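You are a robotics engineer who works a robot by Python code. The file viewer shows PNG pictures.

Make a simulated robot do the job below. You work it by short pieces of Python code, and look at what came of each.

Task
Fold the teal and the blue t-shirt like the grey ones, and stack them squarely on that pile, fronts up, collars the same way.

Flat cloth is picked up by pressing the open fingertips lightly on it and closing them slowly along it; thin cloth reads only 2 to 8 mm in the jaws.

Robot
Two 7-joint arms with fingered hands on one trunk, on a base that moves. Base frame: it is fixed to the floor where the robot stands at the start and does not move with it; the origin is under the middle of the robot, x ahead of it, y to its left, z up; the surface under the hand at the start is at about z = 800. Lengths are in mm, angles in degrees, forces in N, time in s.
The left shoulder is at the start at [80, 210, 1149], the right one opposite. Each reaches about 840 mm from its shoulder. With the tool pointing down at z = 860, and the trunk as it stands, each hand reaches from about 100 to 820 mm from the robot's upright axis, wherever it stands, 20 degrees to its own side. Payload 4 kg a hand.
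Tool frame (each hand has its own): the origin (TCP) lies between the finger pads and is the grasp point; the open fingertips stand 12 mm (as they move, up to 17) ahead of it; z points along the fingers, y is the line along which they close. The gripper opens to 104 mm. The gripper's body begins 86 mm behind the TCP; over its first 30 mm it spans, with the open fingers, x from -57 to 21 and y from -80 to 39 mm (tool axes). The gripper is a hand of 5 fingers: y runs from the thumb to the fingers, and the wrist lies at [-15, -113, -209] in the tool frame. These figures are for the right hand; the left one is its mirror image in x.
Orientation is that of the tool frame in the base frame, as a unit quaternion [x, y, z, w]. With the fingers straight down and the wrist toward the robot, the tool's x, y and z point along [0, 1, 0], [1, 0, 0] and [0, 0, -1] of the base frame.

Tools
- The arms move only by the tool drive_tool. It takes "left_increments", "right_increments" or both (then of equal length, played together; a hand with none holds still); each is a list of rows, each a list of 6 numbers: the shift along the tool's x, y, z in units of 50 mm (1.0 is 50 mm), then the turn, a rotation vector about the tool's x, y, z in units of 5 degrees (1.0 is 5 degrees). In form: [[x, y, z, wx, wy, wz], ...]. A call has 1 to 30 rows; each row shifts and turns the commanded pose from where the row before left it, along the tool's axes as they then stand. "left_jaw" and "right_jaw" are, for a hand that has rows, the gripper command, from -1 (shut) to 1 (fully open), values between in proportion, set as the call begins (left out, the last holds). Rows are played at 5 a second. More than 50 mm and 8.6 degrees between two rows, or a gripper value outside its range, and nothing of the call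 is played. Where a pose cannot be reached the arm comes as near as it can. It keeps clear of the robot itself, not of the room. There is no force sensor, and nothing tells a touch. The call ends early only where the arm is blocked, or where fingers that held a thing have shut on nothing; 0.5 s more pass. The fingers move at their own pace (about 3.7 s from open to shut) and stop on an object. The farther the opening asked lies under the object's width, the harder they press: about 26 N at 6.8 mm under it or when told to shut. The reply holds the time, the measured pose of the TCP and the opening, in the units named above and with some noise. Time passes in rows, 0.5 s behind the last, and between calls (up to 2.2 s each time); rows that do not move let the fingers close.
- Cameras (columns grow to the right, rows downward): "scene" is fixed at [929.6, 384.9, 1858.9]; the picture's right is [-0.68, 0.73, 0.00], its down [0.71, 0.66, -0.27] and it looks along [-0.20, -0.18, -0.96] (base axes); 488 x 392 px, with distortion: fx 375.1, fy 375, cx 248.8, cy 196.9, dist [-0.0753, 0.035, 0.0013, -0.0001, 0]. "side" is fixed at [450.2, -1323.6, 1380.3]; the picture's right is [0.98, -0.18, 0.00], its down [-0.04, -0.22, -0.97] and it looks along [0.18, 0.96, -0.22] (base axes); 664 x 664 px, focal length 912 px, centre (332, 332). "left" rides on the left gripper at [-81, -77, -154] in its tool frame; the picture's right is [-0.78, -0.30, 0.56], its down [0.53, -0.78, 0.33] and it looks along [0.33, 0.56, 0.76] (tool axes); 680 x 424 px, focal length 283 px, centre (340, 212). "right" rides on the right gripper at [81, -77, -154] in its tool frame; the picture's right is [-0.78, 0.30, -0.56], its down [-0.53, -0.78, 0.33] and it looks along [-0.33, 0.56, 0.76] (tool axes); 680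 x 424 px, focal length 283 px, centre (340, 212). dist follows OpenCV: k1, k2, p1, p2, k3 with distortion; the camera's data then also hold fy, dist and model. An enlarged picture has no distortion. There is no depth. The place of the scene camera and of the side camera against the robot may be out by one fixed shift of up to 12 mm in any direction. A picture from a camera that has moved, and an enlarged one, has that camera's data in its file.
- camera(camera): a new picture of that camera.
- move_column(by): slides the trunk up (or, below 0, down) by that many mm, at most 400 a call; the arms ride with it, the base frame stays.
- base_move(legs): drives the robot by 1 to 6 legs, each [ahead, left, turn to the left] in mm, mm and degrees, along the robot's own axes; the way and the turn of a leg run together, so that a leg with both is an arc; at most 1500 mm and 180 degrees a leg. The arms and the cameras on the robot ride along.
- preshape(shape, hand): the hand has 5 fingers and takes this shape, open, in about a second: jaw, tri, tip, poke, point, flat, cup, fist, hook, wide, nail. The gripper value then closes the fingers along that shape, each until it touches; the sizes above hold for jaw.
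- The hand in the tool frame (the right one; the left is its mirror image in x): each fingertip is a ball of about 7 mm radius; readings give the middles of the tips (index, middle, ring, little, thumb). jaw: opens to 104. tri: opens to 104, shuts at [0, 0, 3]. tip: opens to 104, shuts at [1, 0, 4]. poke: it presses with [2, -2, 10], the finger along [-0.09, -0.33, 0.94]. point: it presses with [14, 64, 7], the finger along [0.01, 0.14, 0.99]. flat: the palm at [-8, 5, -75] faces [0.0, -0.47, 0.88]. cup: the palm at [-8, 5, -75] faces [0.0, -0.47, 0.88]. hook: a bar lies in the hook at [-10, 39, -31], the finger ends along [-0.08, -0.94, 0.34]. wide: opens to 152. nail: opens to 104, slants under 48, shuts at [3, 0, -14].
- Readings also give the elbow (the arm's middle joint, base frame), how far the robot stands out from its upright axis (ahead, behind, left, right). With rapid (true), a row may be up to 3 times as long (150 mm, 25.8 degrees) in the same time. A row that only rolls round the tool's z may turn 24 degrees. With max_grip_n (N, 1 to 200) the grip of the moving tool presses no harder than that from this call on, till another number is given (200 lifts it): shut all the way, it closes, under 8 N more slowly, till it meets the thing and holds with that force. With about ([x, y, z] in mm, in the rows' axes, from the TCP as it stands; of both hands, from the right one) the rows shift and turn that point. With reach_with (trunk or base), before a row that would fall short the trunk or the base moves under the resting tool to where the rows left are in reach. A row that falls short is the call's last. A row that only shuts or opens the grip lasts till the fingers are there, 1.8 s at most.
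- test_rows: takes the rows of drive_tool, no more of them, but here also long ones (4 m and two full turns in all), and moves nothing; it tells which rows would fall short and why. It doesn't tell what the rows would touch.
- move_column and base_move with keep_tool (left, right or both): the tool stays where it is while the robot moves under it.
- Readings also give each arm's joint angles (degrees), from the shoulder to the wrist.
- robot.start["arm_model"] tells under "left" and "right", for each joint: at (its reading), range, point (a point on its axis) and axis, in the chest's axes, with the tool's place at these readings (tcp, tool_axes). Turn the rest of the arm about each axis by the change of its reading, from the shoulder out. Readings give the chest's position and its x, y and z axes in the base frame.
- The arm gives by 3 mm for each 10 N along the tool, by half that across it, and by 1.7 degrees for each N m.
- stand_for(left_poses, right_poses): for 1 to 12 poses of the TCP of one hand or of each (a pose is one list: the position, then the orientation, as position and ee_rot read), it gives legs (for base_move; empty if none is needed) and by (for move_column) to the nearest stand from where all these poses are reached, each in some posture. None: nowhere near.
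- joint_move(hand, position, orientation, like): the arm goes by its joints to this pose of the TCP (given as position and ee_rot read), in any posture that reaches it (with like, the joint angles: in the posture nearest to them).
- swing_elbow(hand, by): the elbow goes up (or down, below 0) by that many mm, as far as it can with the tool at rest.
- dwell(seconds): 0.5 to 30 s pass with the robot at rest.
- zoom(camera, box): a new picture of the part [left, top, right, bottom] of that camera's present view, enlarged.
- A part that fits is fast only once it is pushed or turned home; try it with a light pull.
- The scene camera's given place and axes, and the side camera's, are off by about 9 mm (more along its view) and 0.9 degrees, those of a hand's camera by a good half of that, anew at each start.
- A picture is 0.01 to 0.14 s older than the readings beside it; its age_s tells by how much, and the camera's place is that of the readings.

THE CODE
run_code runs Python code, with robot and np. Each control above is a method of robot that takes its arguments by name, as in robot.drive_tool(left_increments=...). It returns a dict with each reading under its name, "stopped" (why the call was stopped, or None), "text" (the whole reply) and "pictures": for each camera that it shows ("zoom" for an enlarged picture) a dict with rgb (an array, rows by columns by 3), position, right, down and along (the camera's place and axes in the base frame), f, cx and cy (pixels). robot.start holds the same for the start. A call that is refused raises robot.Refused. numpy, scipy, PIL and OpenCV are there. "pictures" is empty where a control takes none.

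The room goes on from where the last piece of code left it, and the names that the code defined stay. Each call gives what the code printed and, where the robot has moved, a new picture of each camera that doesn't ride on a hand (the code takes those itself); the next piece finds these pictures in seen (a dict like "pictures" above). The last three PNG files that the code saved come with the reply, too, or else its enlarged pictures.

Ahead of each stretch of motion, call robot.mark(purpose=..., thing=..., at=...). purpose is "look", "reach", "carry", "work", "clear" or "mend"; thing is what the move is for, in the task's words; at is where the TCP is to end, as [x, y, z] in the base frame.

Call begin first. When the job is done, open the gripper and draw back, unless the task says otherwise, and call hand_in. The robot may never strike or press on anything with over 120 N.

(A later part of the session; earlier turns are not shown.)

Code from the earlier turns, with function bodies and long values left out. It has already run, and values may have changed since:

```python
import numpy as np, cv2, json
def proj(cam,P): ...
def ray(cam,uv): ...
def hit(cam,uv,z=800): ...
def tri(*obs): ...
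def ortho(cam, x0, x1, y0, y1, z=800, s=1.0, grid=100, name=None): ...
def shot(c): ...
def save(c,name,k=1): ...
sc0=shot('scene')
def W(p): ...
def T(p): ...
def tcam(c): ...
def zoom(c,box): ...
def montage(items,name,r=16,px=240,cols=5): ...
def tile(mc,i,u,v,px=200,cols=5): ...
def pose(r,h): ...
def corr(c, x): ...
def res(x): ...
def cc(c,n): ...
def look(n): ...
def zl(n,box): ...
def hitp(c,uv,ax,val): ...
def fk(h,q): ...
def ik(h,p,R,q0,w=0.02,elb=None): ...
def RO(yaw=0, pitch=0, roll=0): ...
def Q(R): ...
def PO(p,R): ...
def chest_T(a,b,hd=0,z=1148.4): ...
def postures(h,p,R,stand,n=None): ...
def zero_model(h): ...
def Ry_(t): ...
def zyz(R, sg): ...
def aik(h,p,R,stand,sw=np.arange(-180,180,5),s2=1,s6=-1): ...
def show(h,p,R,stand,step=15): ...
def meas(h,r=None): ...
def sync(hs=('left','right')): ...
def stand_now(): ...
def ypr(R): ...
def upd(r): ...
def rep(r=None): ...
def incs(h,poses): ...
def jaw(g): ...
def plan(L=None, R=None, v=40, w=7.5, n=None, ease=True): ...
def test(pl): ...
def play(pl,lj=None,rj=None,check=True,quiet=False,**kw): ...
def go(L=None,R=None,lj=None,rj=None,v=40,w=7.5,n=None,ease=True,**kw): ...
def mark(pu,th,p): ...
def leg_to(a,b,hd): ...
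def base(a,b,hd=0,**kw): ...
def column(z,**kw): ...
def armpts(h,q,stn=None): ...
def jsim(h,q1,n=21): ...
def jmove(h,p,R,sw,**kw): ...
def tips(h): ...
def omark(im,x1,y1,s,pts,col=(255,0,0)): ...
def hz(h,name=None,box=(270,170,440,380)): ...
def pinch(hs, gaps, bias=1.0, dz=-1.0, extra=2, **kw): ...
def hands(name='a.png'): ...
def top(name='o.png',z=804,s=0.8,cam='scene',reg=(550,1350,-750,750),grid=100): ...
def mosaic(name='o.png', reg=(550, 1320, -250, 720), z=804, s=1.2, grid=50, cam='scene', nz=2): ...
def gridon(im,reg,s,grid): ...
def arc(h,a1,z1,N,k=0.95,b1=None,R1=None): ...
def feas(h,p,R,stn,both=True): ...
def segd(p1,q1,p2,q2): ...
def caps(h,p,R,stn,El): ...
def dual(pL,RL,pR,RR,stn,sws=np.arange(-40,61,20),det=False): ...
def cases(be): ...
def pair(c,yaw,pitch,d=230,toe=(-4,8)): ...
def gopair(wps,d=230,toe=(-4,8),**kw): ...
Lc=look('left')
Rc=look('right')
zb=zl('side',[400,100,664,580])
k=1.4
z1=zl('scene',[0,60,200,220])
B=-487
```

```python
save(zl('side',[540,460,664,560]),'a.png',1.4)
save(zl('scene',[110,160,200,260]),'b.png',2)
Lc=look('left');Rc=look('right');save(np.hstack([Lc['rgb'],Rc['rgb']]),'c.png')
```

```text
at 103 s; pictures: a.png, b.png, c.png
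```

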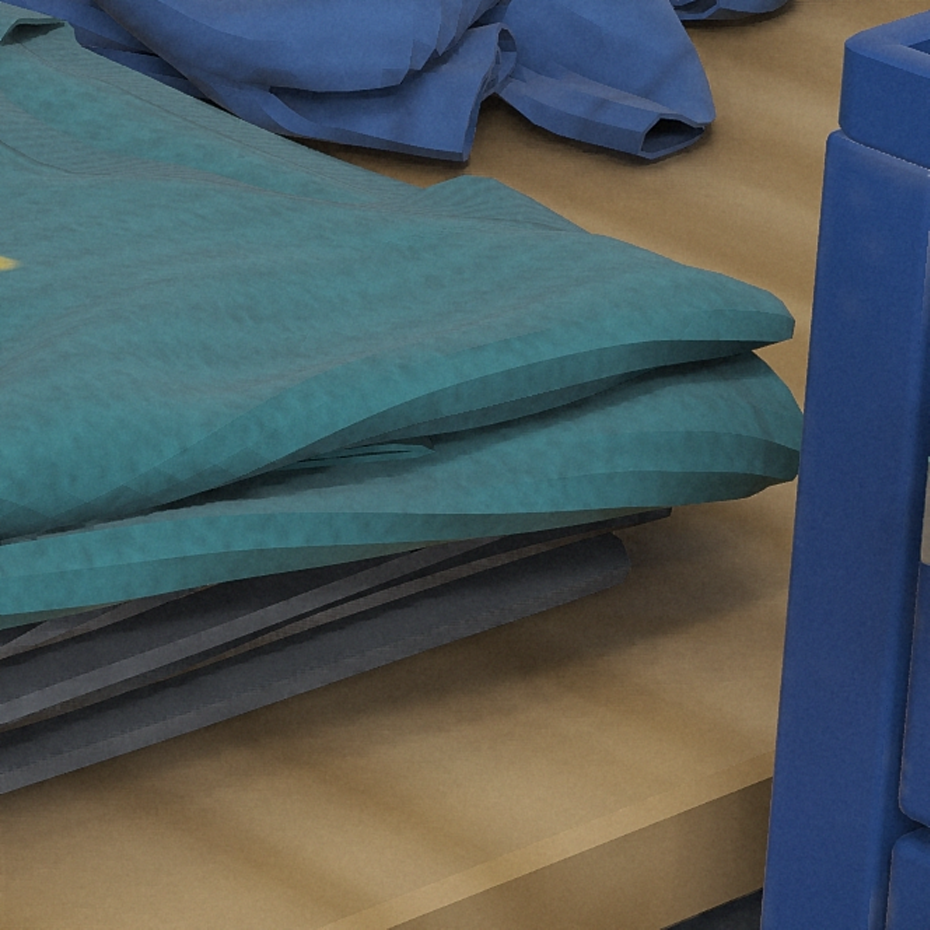

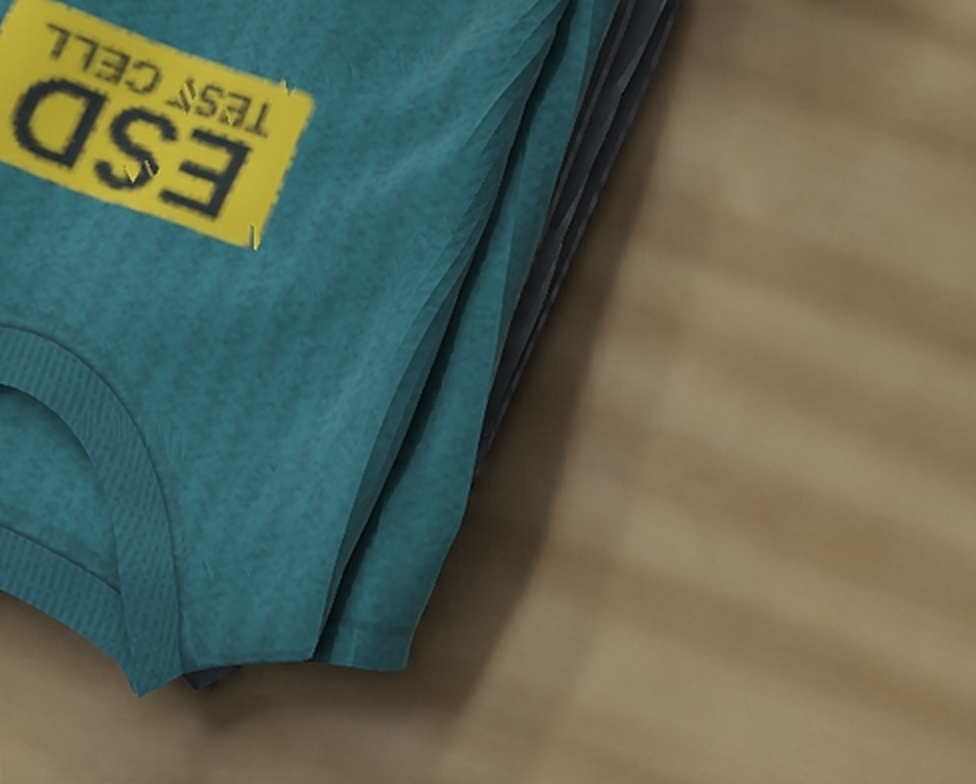

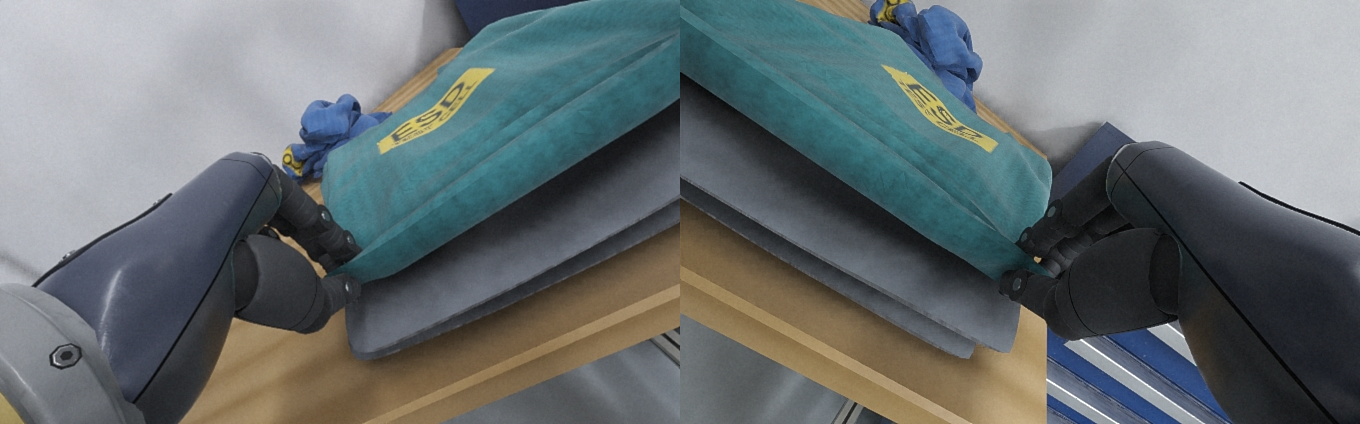

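```python
gopair([([640,B+3,867],0,28),([630,B+5,866],0,24)],v=8)
mark('clear','teal t-shirt',[570,-597,900])
P=[pair(*w) for w in [([620,B+5,868],0,12),([598,B+5,868],0,3),([572,B+5,864],0,-2),([560,B+5,905],0,-2)]]
pl=plan(L=[p[0] for p in P],R=[p[1] for p in P],v=8,w=4,n=18); play(pl,lj=36,rj=36)
_=mosaic(reg=(550,1100,-720,-250),s=1.8,z=850)
save(zl('side',[380,380,664,620]),'b.png',1.4)
Lc=look('left');Rc=look('right');save(np.hstack([Lc['rgb'],Rc['rgb']]),'c.png')
```

```text
t 104.9 stopped None
  left [ 630.3 -369.   867.6] ypr [-4.2 23.8  0.2] err [ 0.3 -2.   1.6] gap 0.0 elb [ 145. -351. 1059.] q [ 25. -33. -24. 108.   2. -17. -17.]
  right [ 630.4 -598.7  865.8] ypr [ 7.9 24.1 -0. ] err [ 0.4 -1.7 -0.2] gap 0.0 elb [ 227. -843. 1046.] q [-62. -29.  20. 107. -46. -37.  68.]
  stand [ 228.1 -492.6   -0.2 1300.1]
t 109.6 stopped None
  left [ 560.2 -368.3  904.8] ypr [-3.9 -2.2  0.1] err [ 0.2 -1.3 -0.2] gap 37.6 elb [ 164. -349. 1046.] q [ 28. -29. -35. 126. -14. -66.  -4.]
  right [ 560.5 -597.8  905. ] ypr [ 7.8 -1.7 -0. ] err [ 0.5 -0.8  0. ] gap 38.0 elb [ 255. -833. 1033.] q [-72. -24.  32. 124.  -8. -74.  38.]
  stand [ 228.1 -492.6   -0.2 1299.2]
at 110 s; pictures: scene, side, o.png, b.png, c.png
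```

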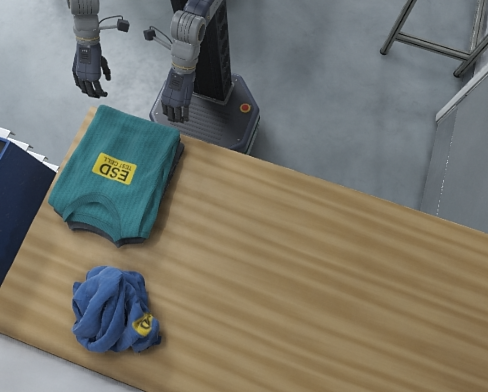

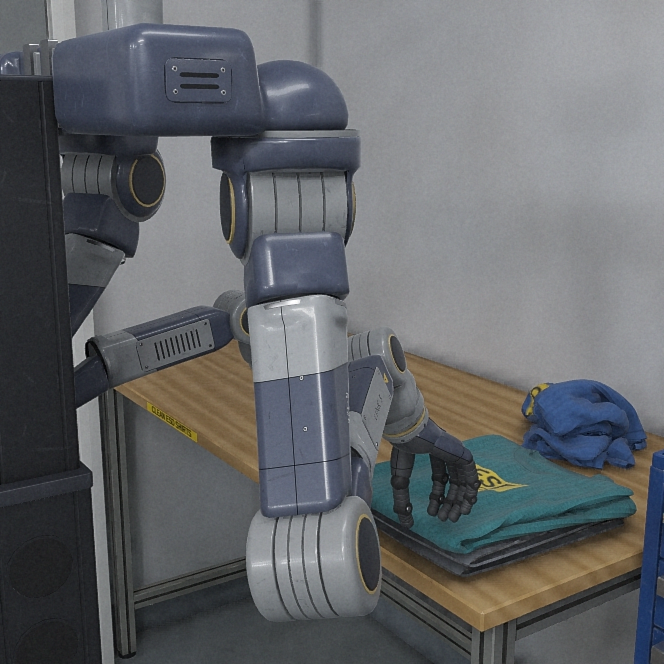

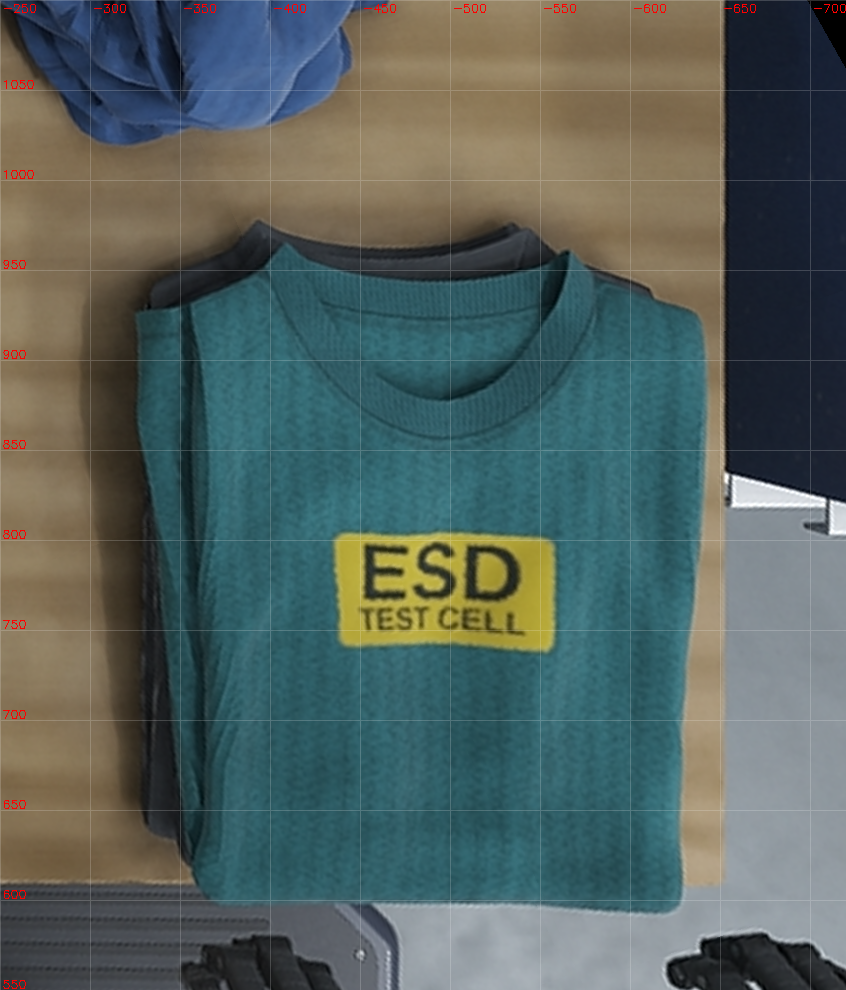

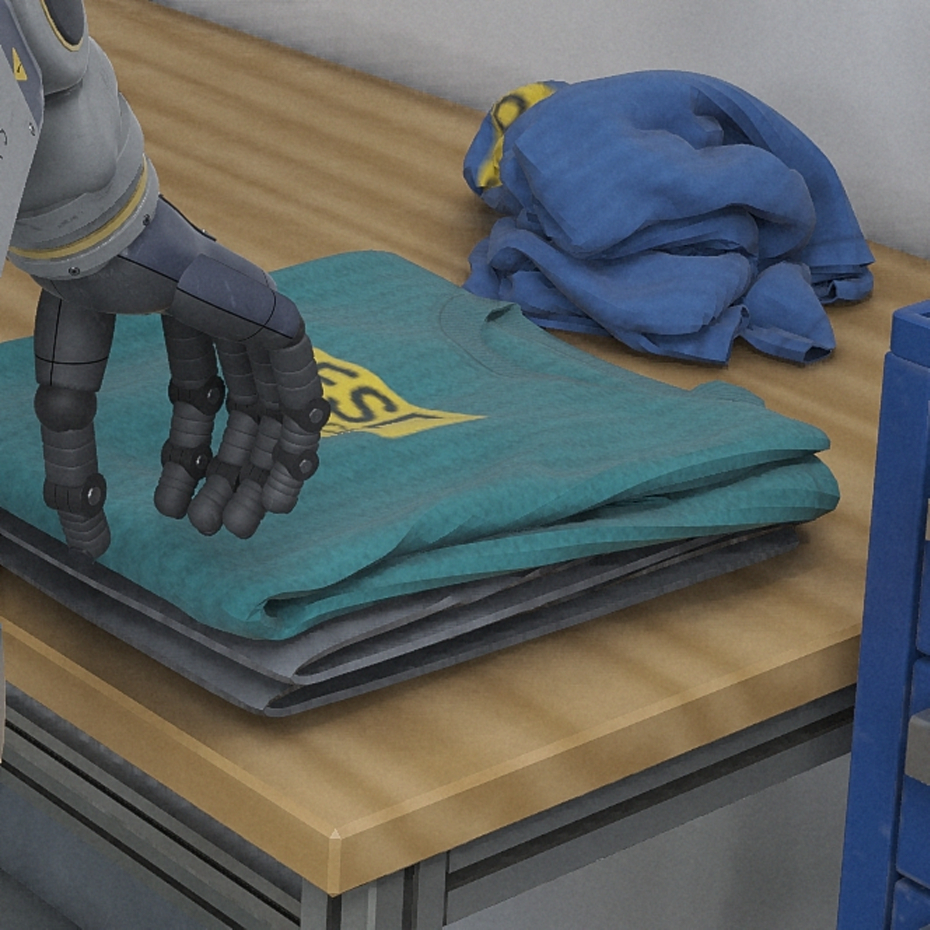

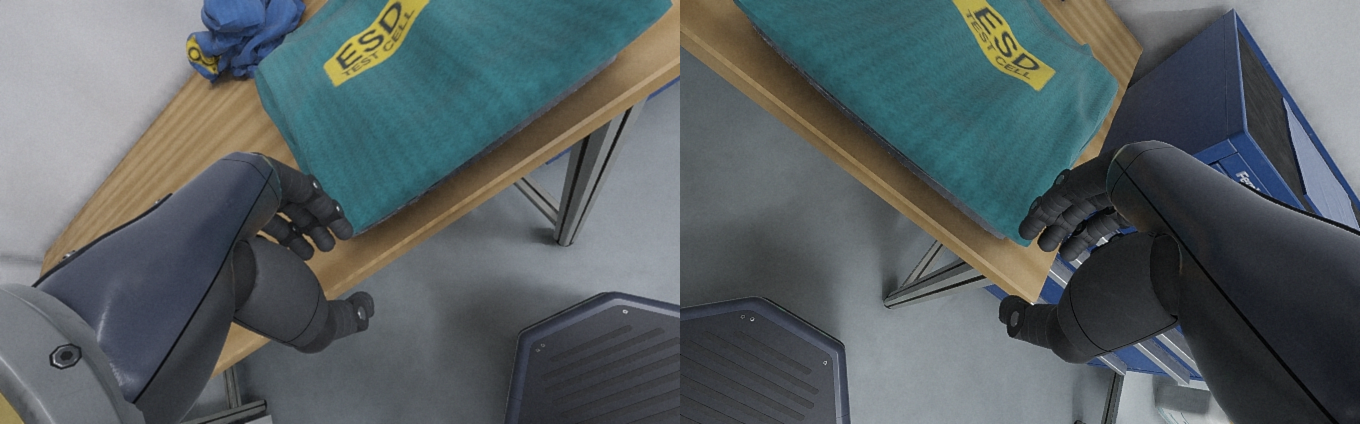

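```python
zs=zl('side',[540,450,664,574]);save(zs,'a.png',1.3)
zr=zl('right',[380,10,580,160]);save(zr,'b.png',1.5)
zl_=zl('left',[220,30,380,190]);save(zl_,'c.png',1.5)
```

```text
at 110 s; pictures: a.png, b.png, c.png
```

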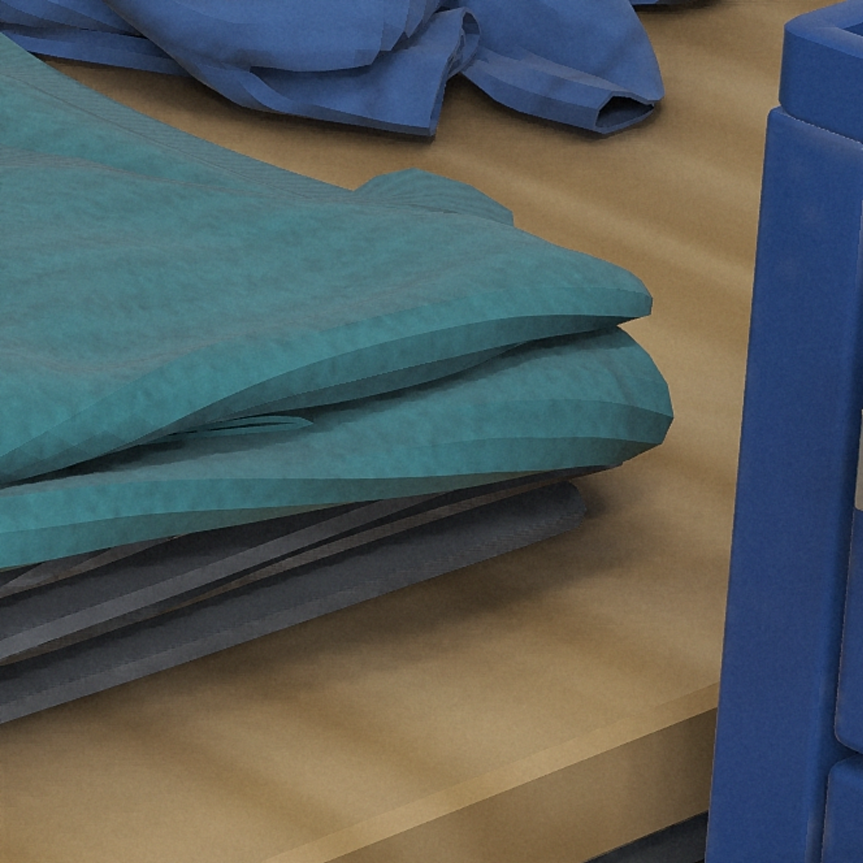

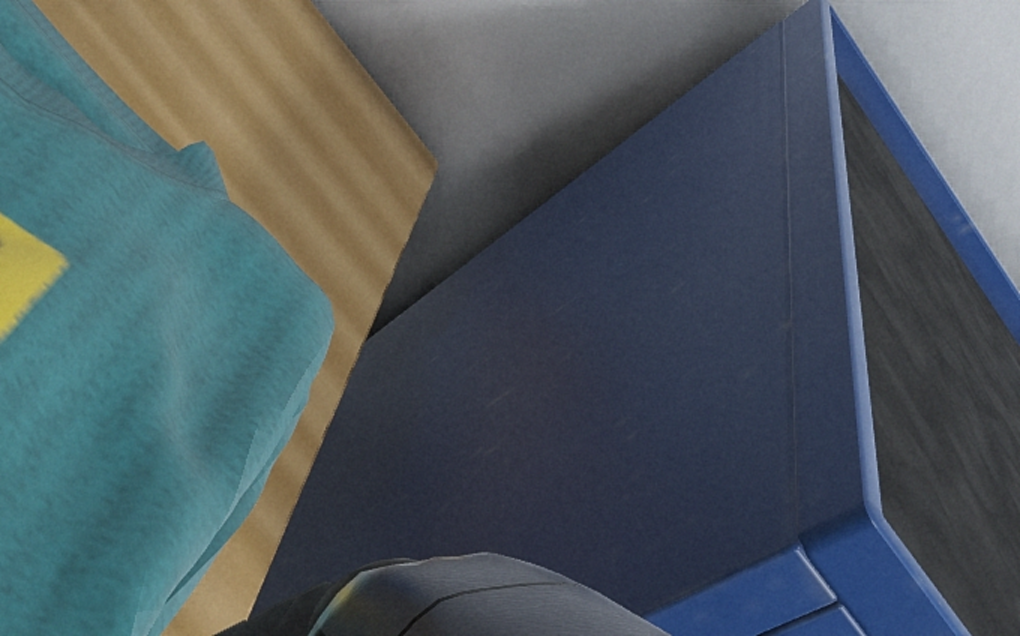

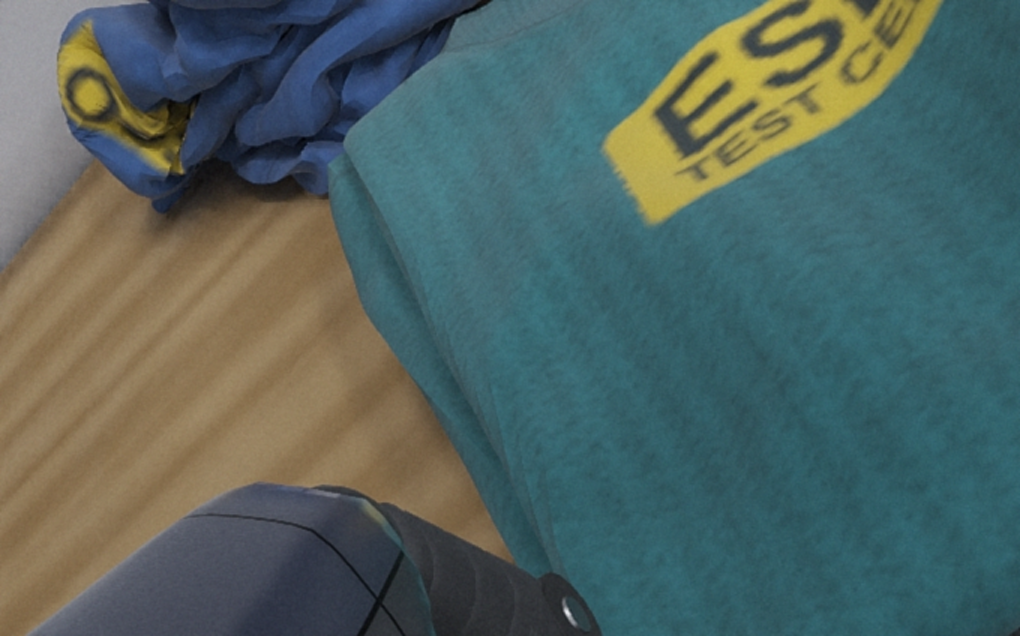

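```python
S=look('scene')
def sp(a,b,z): return tuple(proj(S,[a,b,z]))
print('cab front top',tri((zs,(787/1.3,25/1.3)),(zr,(872/1.5,510/1.5))))
print('cab back top',hitp(zr,(825/1.5,3/1.5),2,950))
print('upper right corner',tri((zs,(650/1.3,300/1.3)),(zr,(333/1.5,315/1.5)),(S,sp(920,-641,850))))
print('lower right',[hitp(zs,(672/1.3,420/1.3),0,a) for a in(920,925,930)])
print('lower left corner',tri((zl_,(330/1.5,165/1.5)),(S,sp(927,-325,850))))
print('print TL',tri((zl_,(603/1.5,148/1.5)),(S,sp(803,-436,850))),'BL',tri((zl_,(650/1.5,224/1.5)),(S,sp(742,-439,850))))
```

```text
cab front top (array([ 822.1, -732.5,  975. ]), [4.4, 4.4])
cab back top [1501.8 -794.   950. ]
upper right corner (array([ 922.9, -630.8,  862.2]), [4.4, 5.1, 2.7])
lower right [array([ 920. , -642.6,  836.2]), array([ 925. , -638.9,  833.6]), array([ 930. , -635.2,  831. ])]
lower left corner (array([ 929.7, -329.5,  856.7]), [6.7, 6.7])
print TL (array([ 805.1, -427.1,  863.3]), [3.1, 3.1]) BL (array([ 747.8, -426.3,  874. ]), [2.4, 2.4])
at 110 s; pictures: none, as the robot has not moved
```

```python
za=zl('side',[515,360,655,490]);save(za,'a.png',1.7)
zb=zl('scene',[60,258,172,360]);save(zb,'b.png',2.3)
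zc=zl('left',[215,0,365,94]);save(zc,'c.png',1.6)
```

```text
at 110 s; pictures: a.png, b.png, c.png
```

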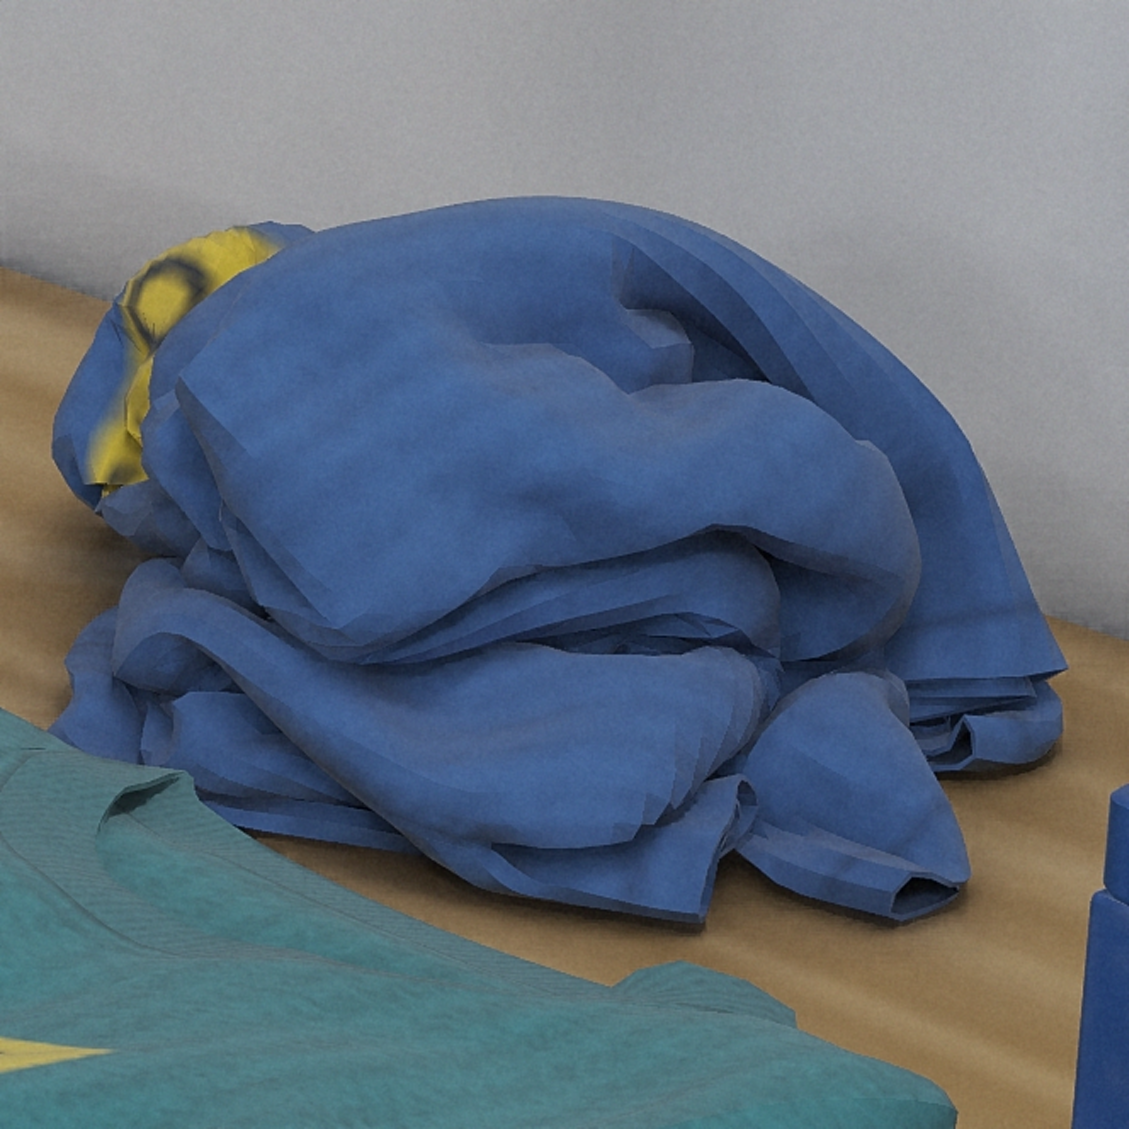

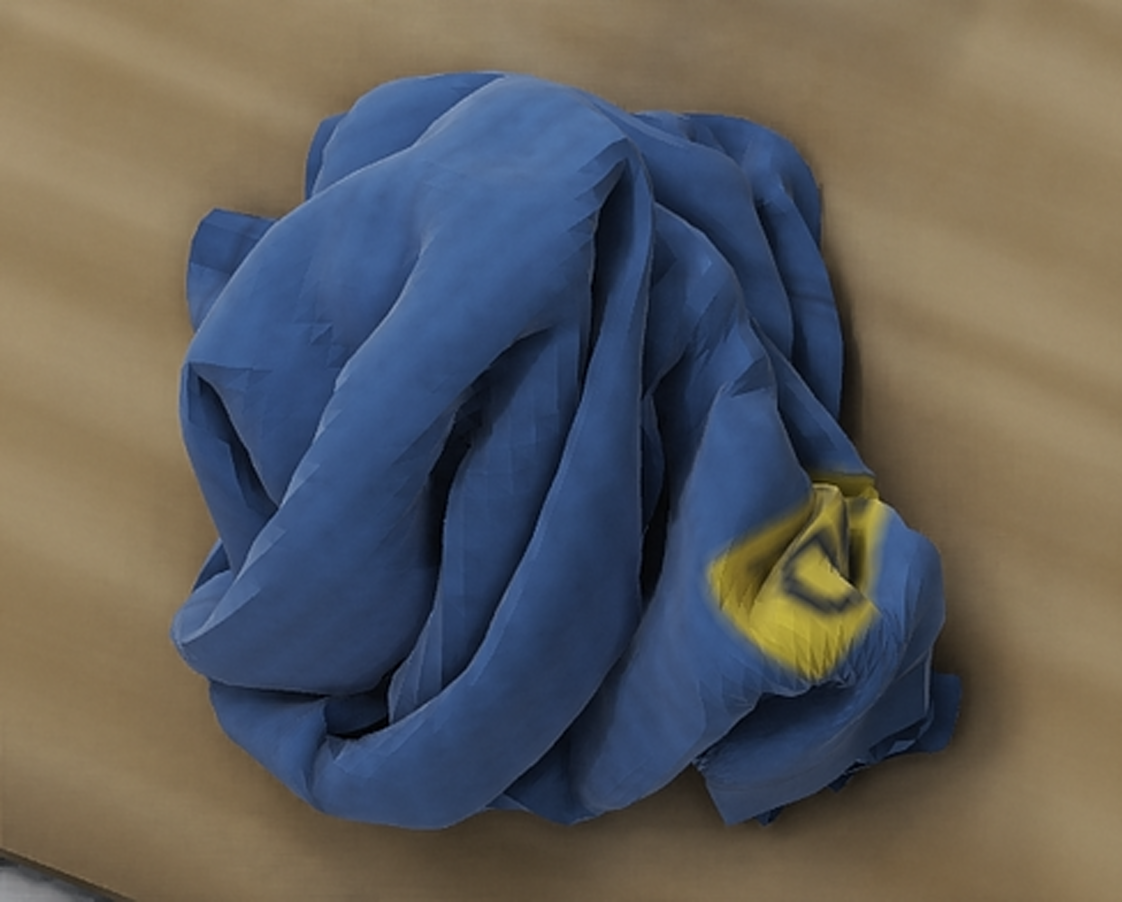

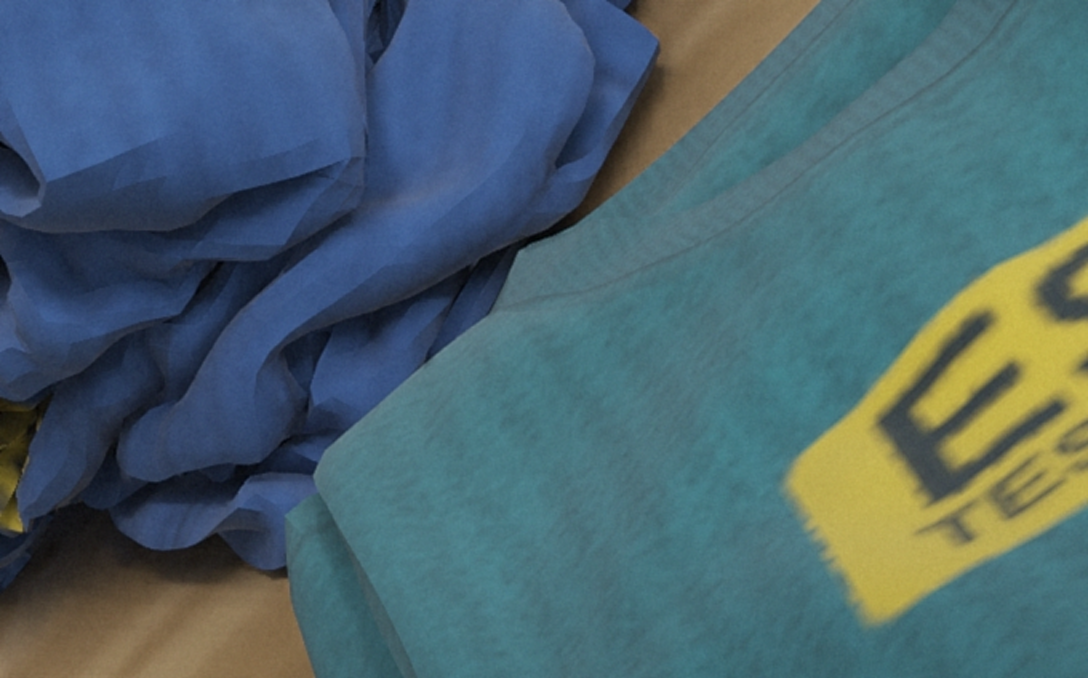

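```python
mark('reach','blue t-shirt',[1100,-490,830])
column(1350)
base(450,-300,0)
_=mosaic(reg=(980,1300,-560,-160),s=2.5,z=812,nz=4)
```

```text
t 110.8 stopped None
  left [ 559.6 -368.2  955.4] ypr [-3.9 -2.2  0.1] err [0. 0. 0.] gap 37.6 elb [ 162. -352. 1098.] q [ 29. -30. -35. 126. -14. -65.  -4.]
  right [ 560.4 -598.4  954.8] ypr [ 7.8 -1.8 -0.1] err [0. 0. 0.] gap 38.0 elb [ 255. -835. 1085.] q [-72. -25.  32. 124.  -8. -74.  38.]
  stand [ 228.1 -492.6   -0.2 1349.9]
t 113.3 stopped None
  left [ 781.1 -176.6  955.3] ypr [-4.  -2.2  0.1] err [0. 0. 0.] gap 37.6 elb [ 383. -160. 1098.] q [ 29. -30. -35. 126. -14. -65.  -4.]
  right [ 781.6 -406.8  954.9] ypr [ 7.7 -1.8 -0.1] err [0. 0. 0.] gap 38.0 elb [ 474. -644. 1085.] q [-72. -25.  32. 124.  -8. -74.  38.]
  stand [ 450.3 -300.    -0.2 1350. ]
at 113 s; pictures: scene, side, o.png
```

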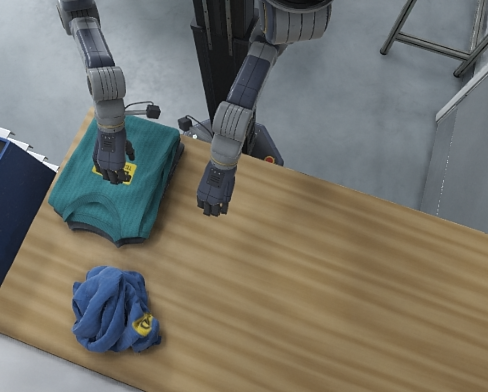

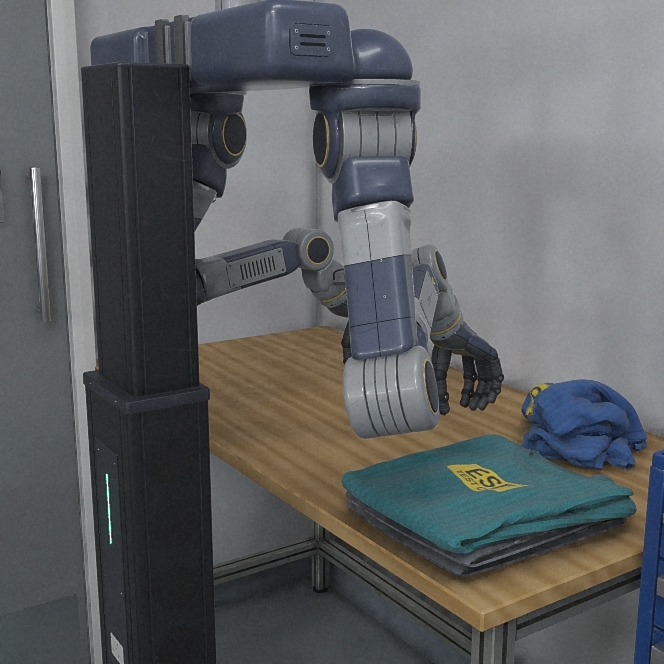

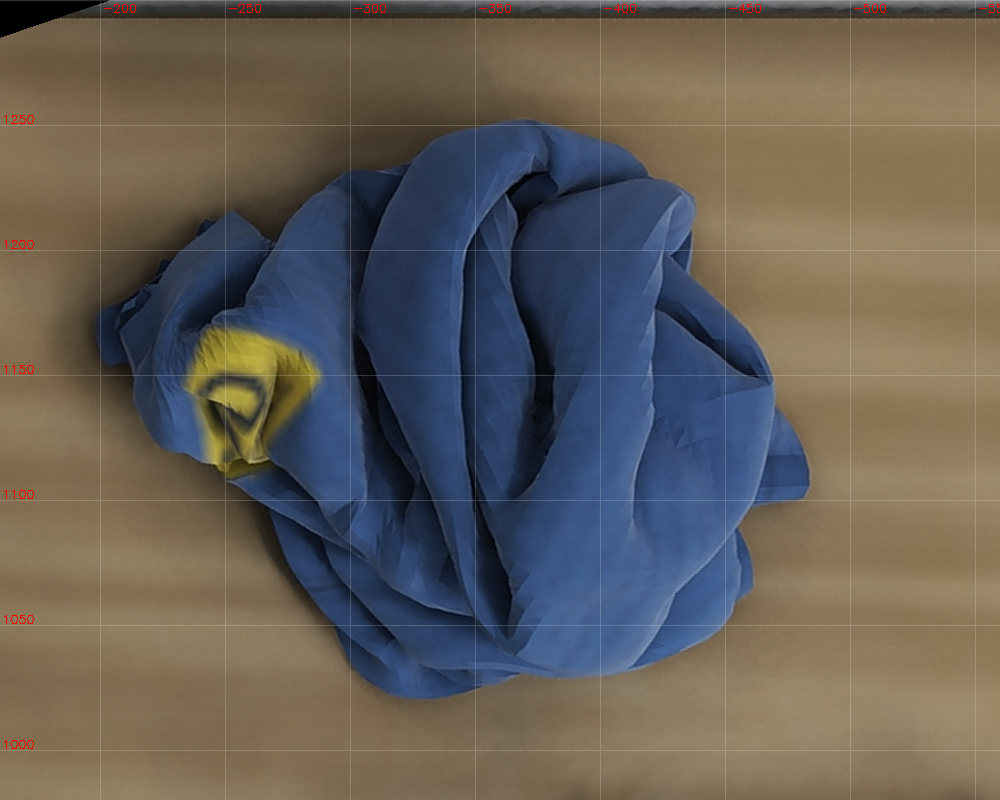

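```python
go(R=[([960,-490,950],RO(10,0)),([1105,-505,900],RO(15,0))],rj=44)
zr=zl('right',[150,130,450,400]);save(zr,'a.png',1.6)
Rc=look('right');save(Rc,'b.png',1.5)
```

```text
t 115.9 stopped None
  left [ 780.7 -177.1  955.6] ypr [-4.  -2.2  0.1] err [-0.4 -0.5  0.3] gap 37.6 elb [ 382. -161. 1099.] q [ 28. -30. -35. 126. -14. -65.  -4.]
  right [1105.  -505.9  900.7] ypr [15.  -0.1  0.1] err [ 0.  -0.9  0.7] gap 44.1 elb [ 721. -432. 1135.] q [-19.  46.  55.  50. -11. -54. -46.]
  stand [ 450.3 -300.    -0.2 1350.5]
at 116 s; pictures: scene, side, a.png, b.png
```

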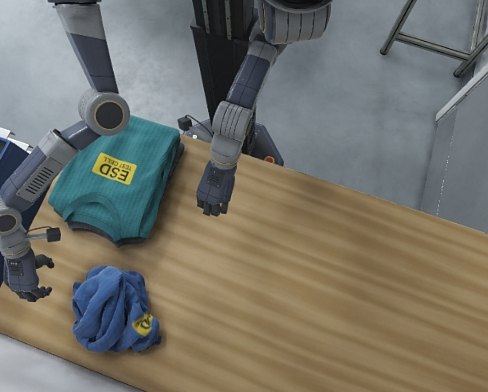

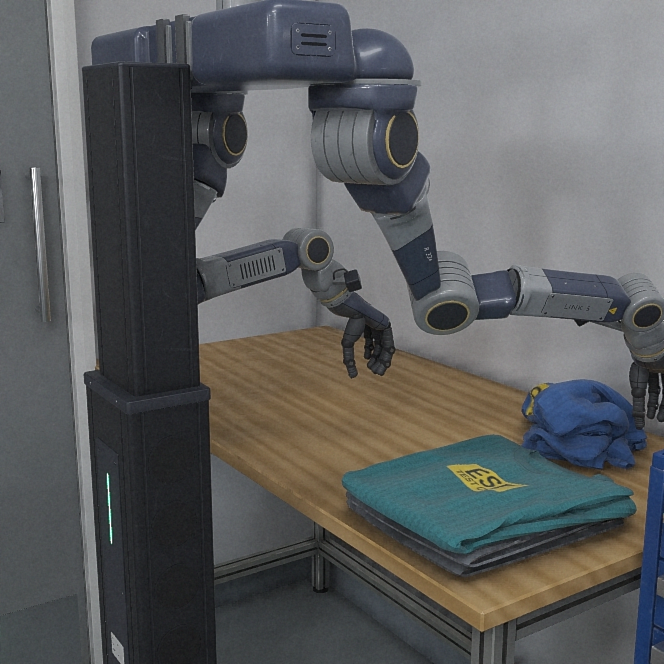

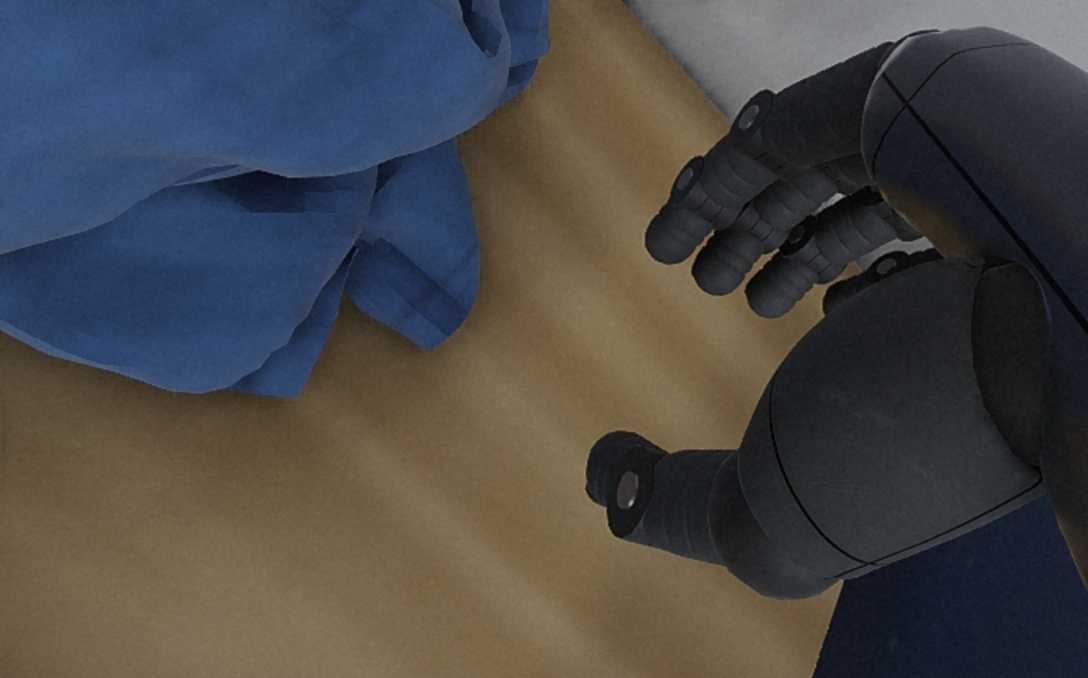

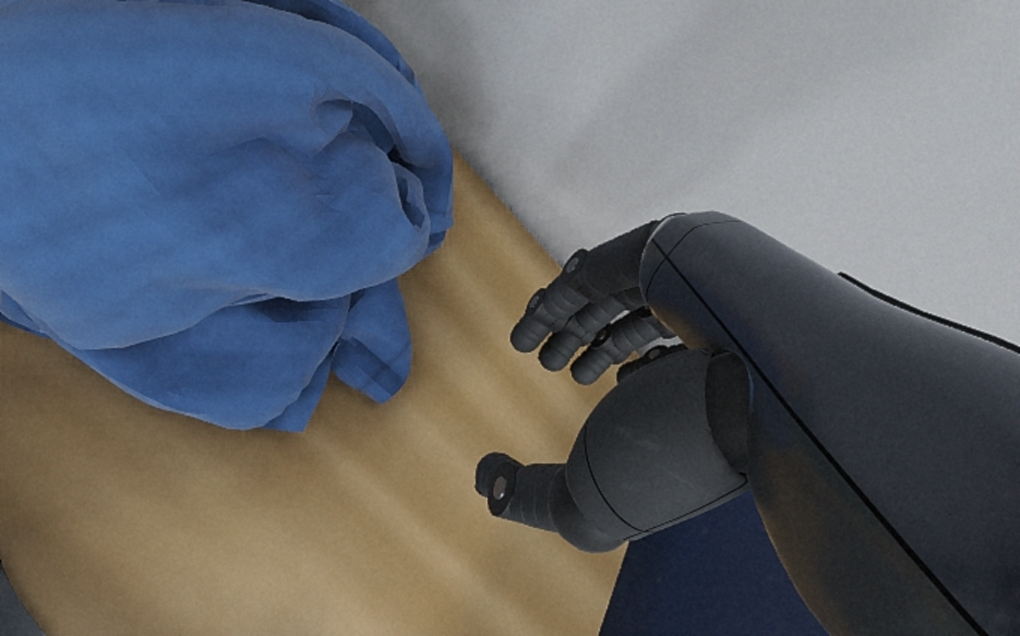

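```python
print(tri((zr,(430/1.6,348/1.6)),(za,(897/1.7,905/1.7))), tri((zr,(478/1.6,285/1.6)),(za,(968/1.7,875/1.7))))
save(omark(ortho(look('right'),1020,1200,-560,-380,z=810,s=4,grid=20),1200,-380,4,tips('right')),'a.png')
```

```text
(array([1101.9, -479.6,  807.6]), [1.1, 1.1]) (array([1130.3, -476.4,  807.3]), [0.1, 0.1])
at 116 s; pictures: a.png
```

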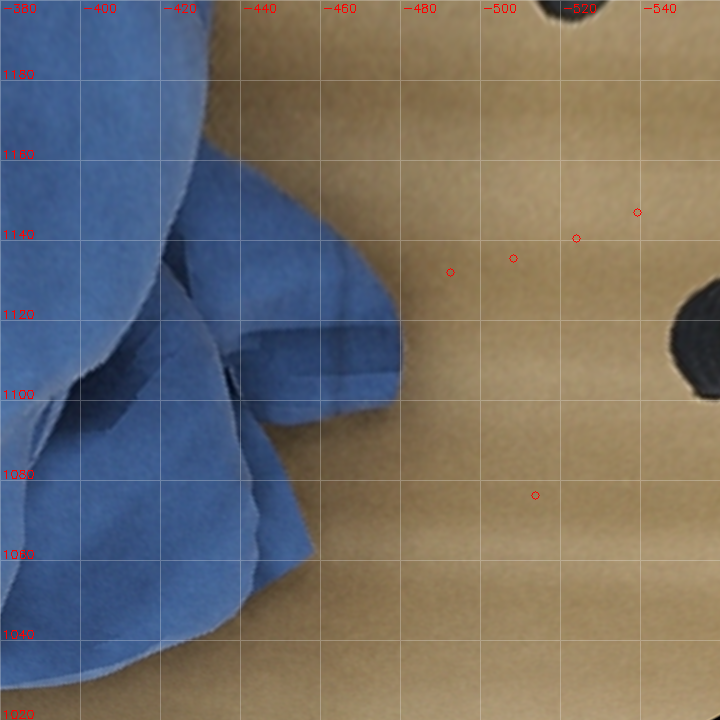

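```python
Rg=RO(5,0,5); print(Rg[:,2])
go(R=[([1115,-470,845],Rg),([1115,-464,813],Rg)],v=14)
mark('carry','blue t-shirt',[1120,-464,813])
pinch(['right'],[44],bias=0.3)
save(hz('right'),'a.png',1.3)
save(zl('side',[570,400,664,490]),'b.png')
```

```text
[-0.   0.1 -1. ]
t 118.9 stopped None
  left [ 780.5 -177.   955.7] ypr [-4.  -2.2  0.1] err [-0.6 -0.4  0.4] gap 37.6 elb [ 382. -161. 1099.] q [ 29. -30. -35. 126. -14. -65.  -4.]
  right [1114.7 -465.   813.8] ypr [5.1 0.  5.1] err [-0.3 -1.   0.8] gap 44.1 elb [ 732. -448. 1139.] q [-14.  47.  55.  26. -17. -31. -31.]
  stand [ 450.3 -300.    -0.2 1350.5]
t 123.5 stopped None
  left [ 780.6 -177.   955.7] ypr [-4.  -2.2  0.1] err [-0.5 -0.4  0.4] gap 37.6 elb [ 382. -160. 1099.] q [ 29. -30. -35. 126. -14. -65.  -4.]
  right [1120.7 -464.6  813.5] ypr [5.1 0.  5.1] err [ 0.  -1.1  1.5] gap 0.0 elb [ 740. -454. 1144.] q [-12.  49.  54.  22. -18. -30. -30.]
  stand [ 450.3 -300.    -0.2 1350.4]
at 124 s; pictures: scene, side, a.png, b.png
```

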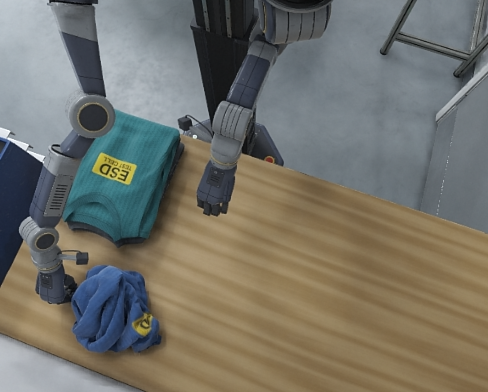

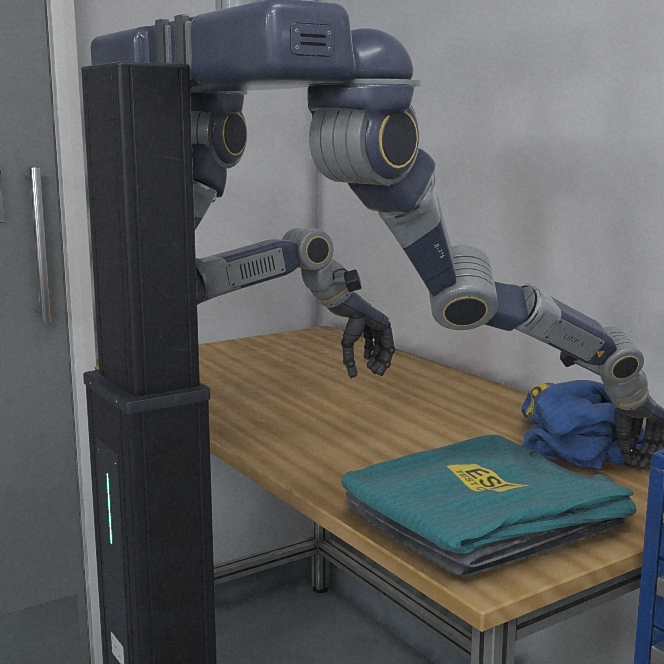

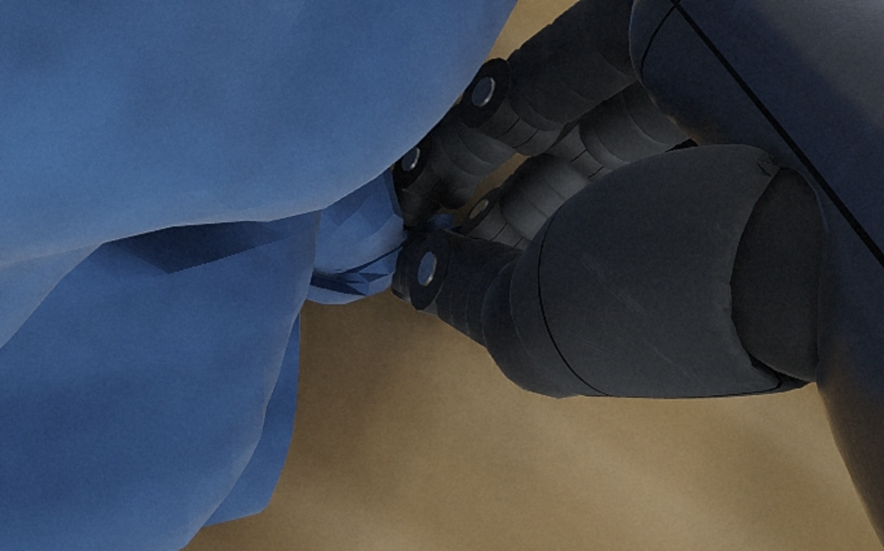

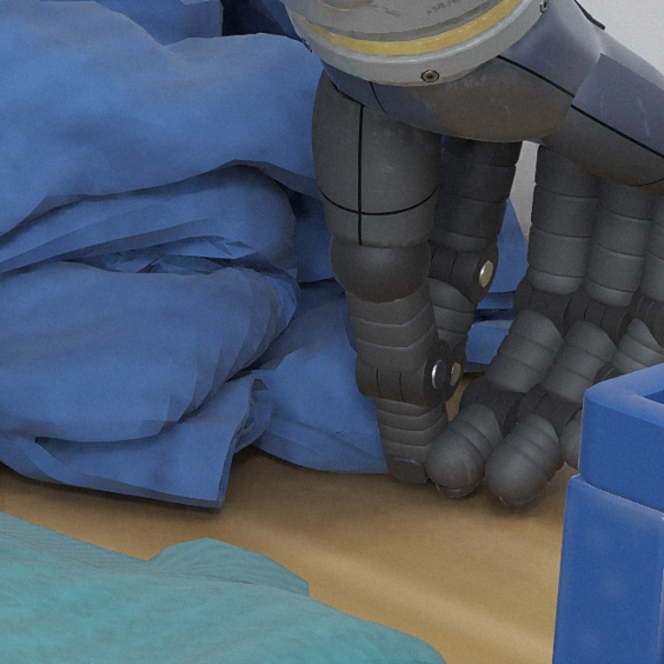

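```python
mark('carry','blue t-shirt',[1120,-200,1400])
go(R=[([1125,-465,900],RO(5,6)),([1135,-400,1100],RO(8,25)),([1130,-290,1290],RO(12,45)),([1120,-200,1400],RO(15,55))],v=30)
save(zl('side',[380,60,664,480]),'b.png',1.4)
```

```text
t 129.4 stopped None
  left [ 780.7 -176.2  955.5] ypr [-4.  -2.2 -0. ] err [-0.5  0.4  0.2] gap 37.6 elb [ 382. -160. 1099.] q [ 29. -30. -35. 126. -14. -65.  -4.]
  right [1118.3 -201.  1401. ] ypr [14.7 55.2  0.2] err [-1.7 -1.   1. ] gap 0.0 elb [ 664. -272. 1232.] q [-59.  70.  41.  79. -32. -38. -16.]
  stand [ 450.3 -300.    -0.2 1350.2]
at 130 s; pictures: scene, side, b.png
```

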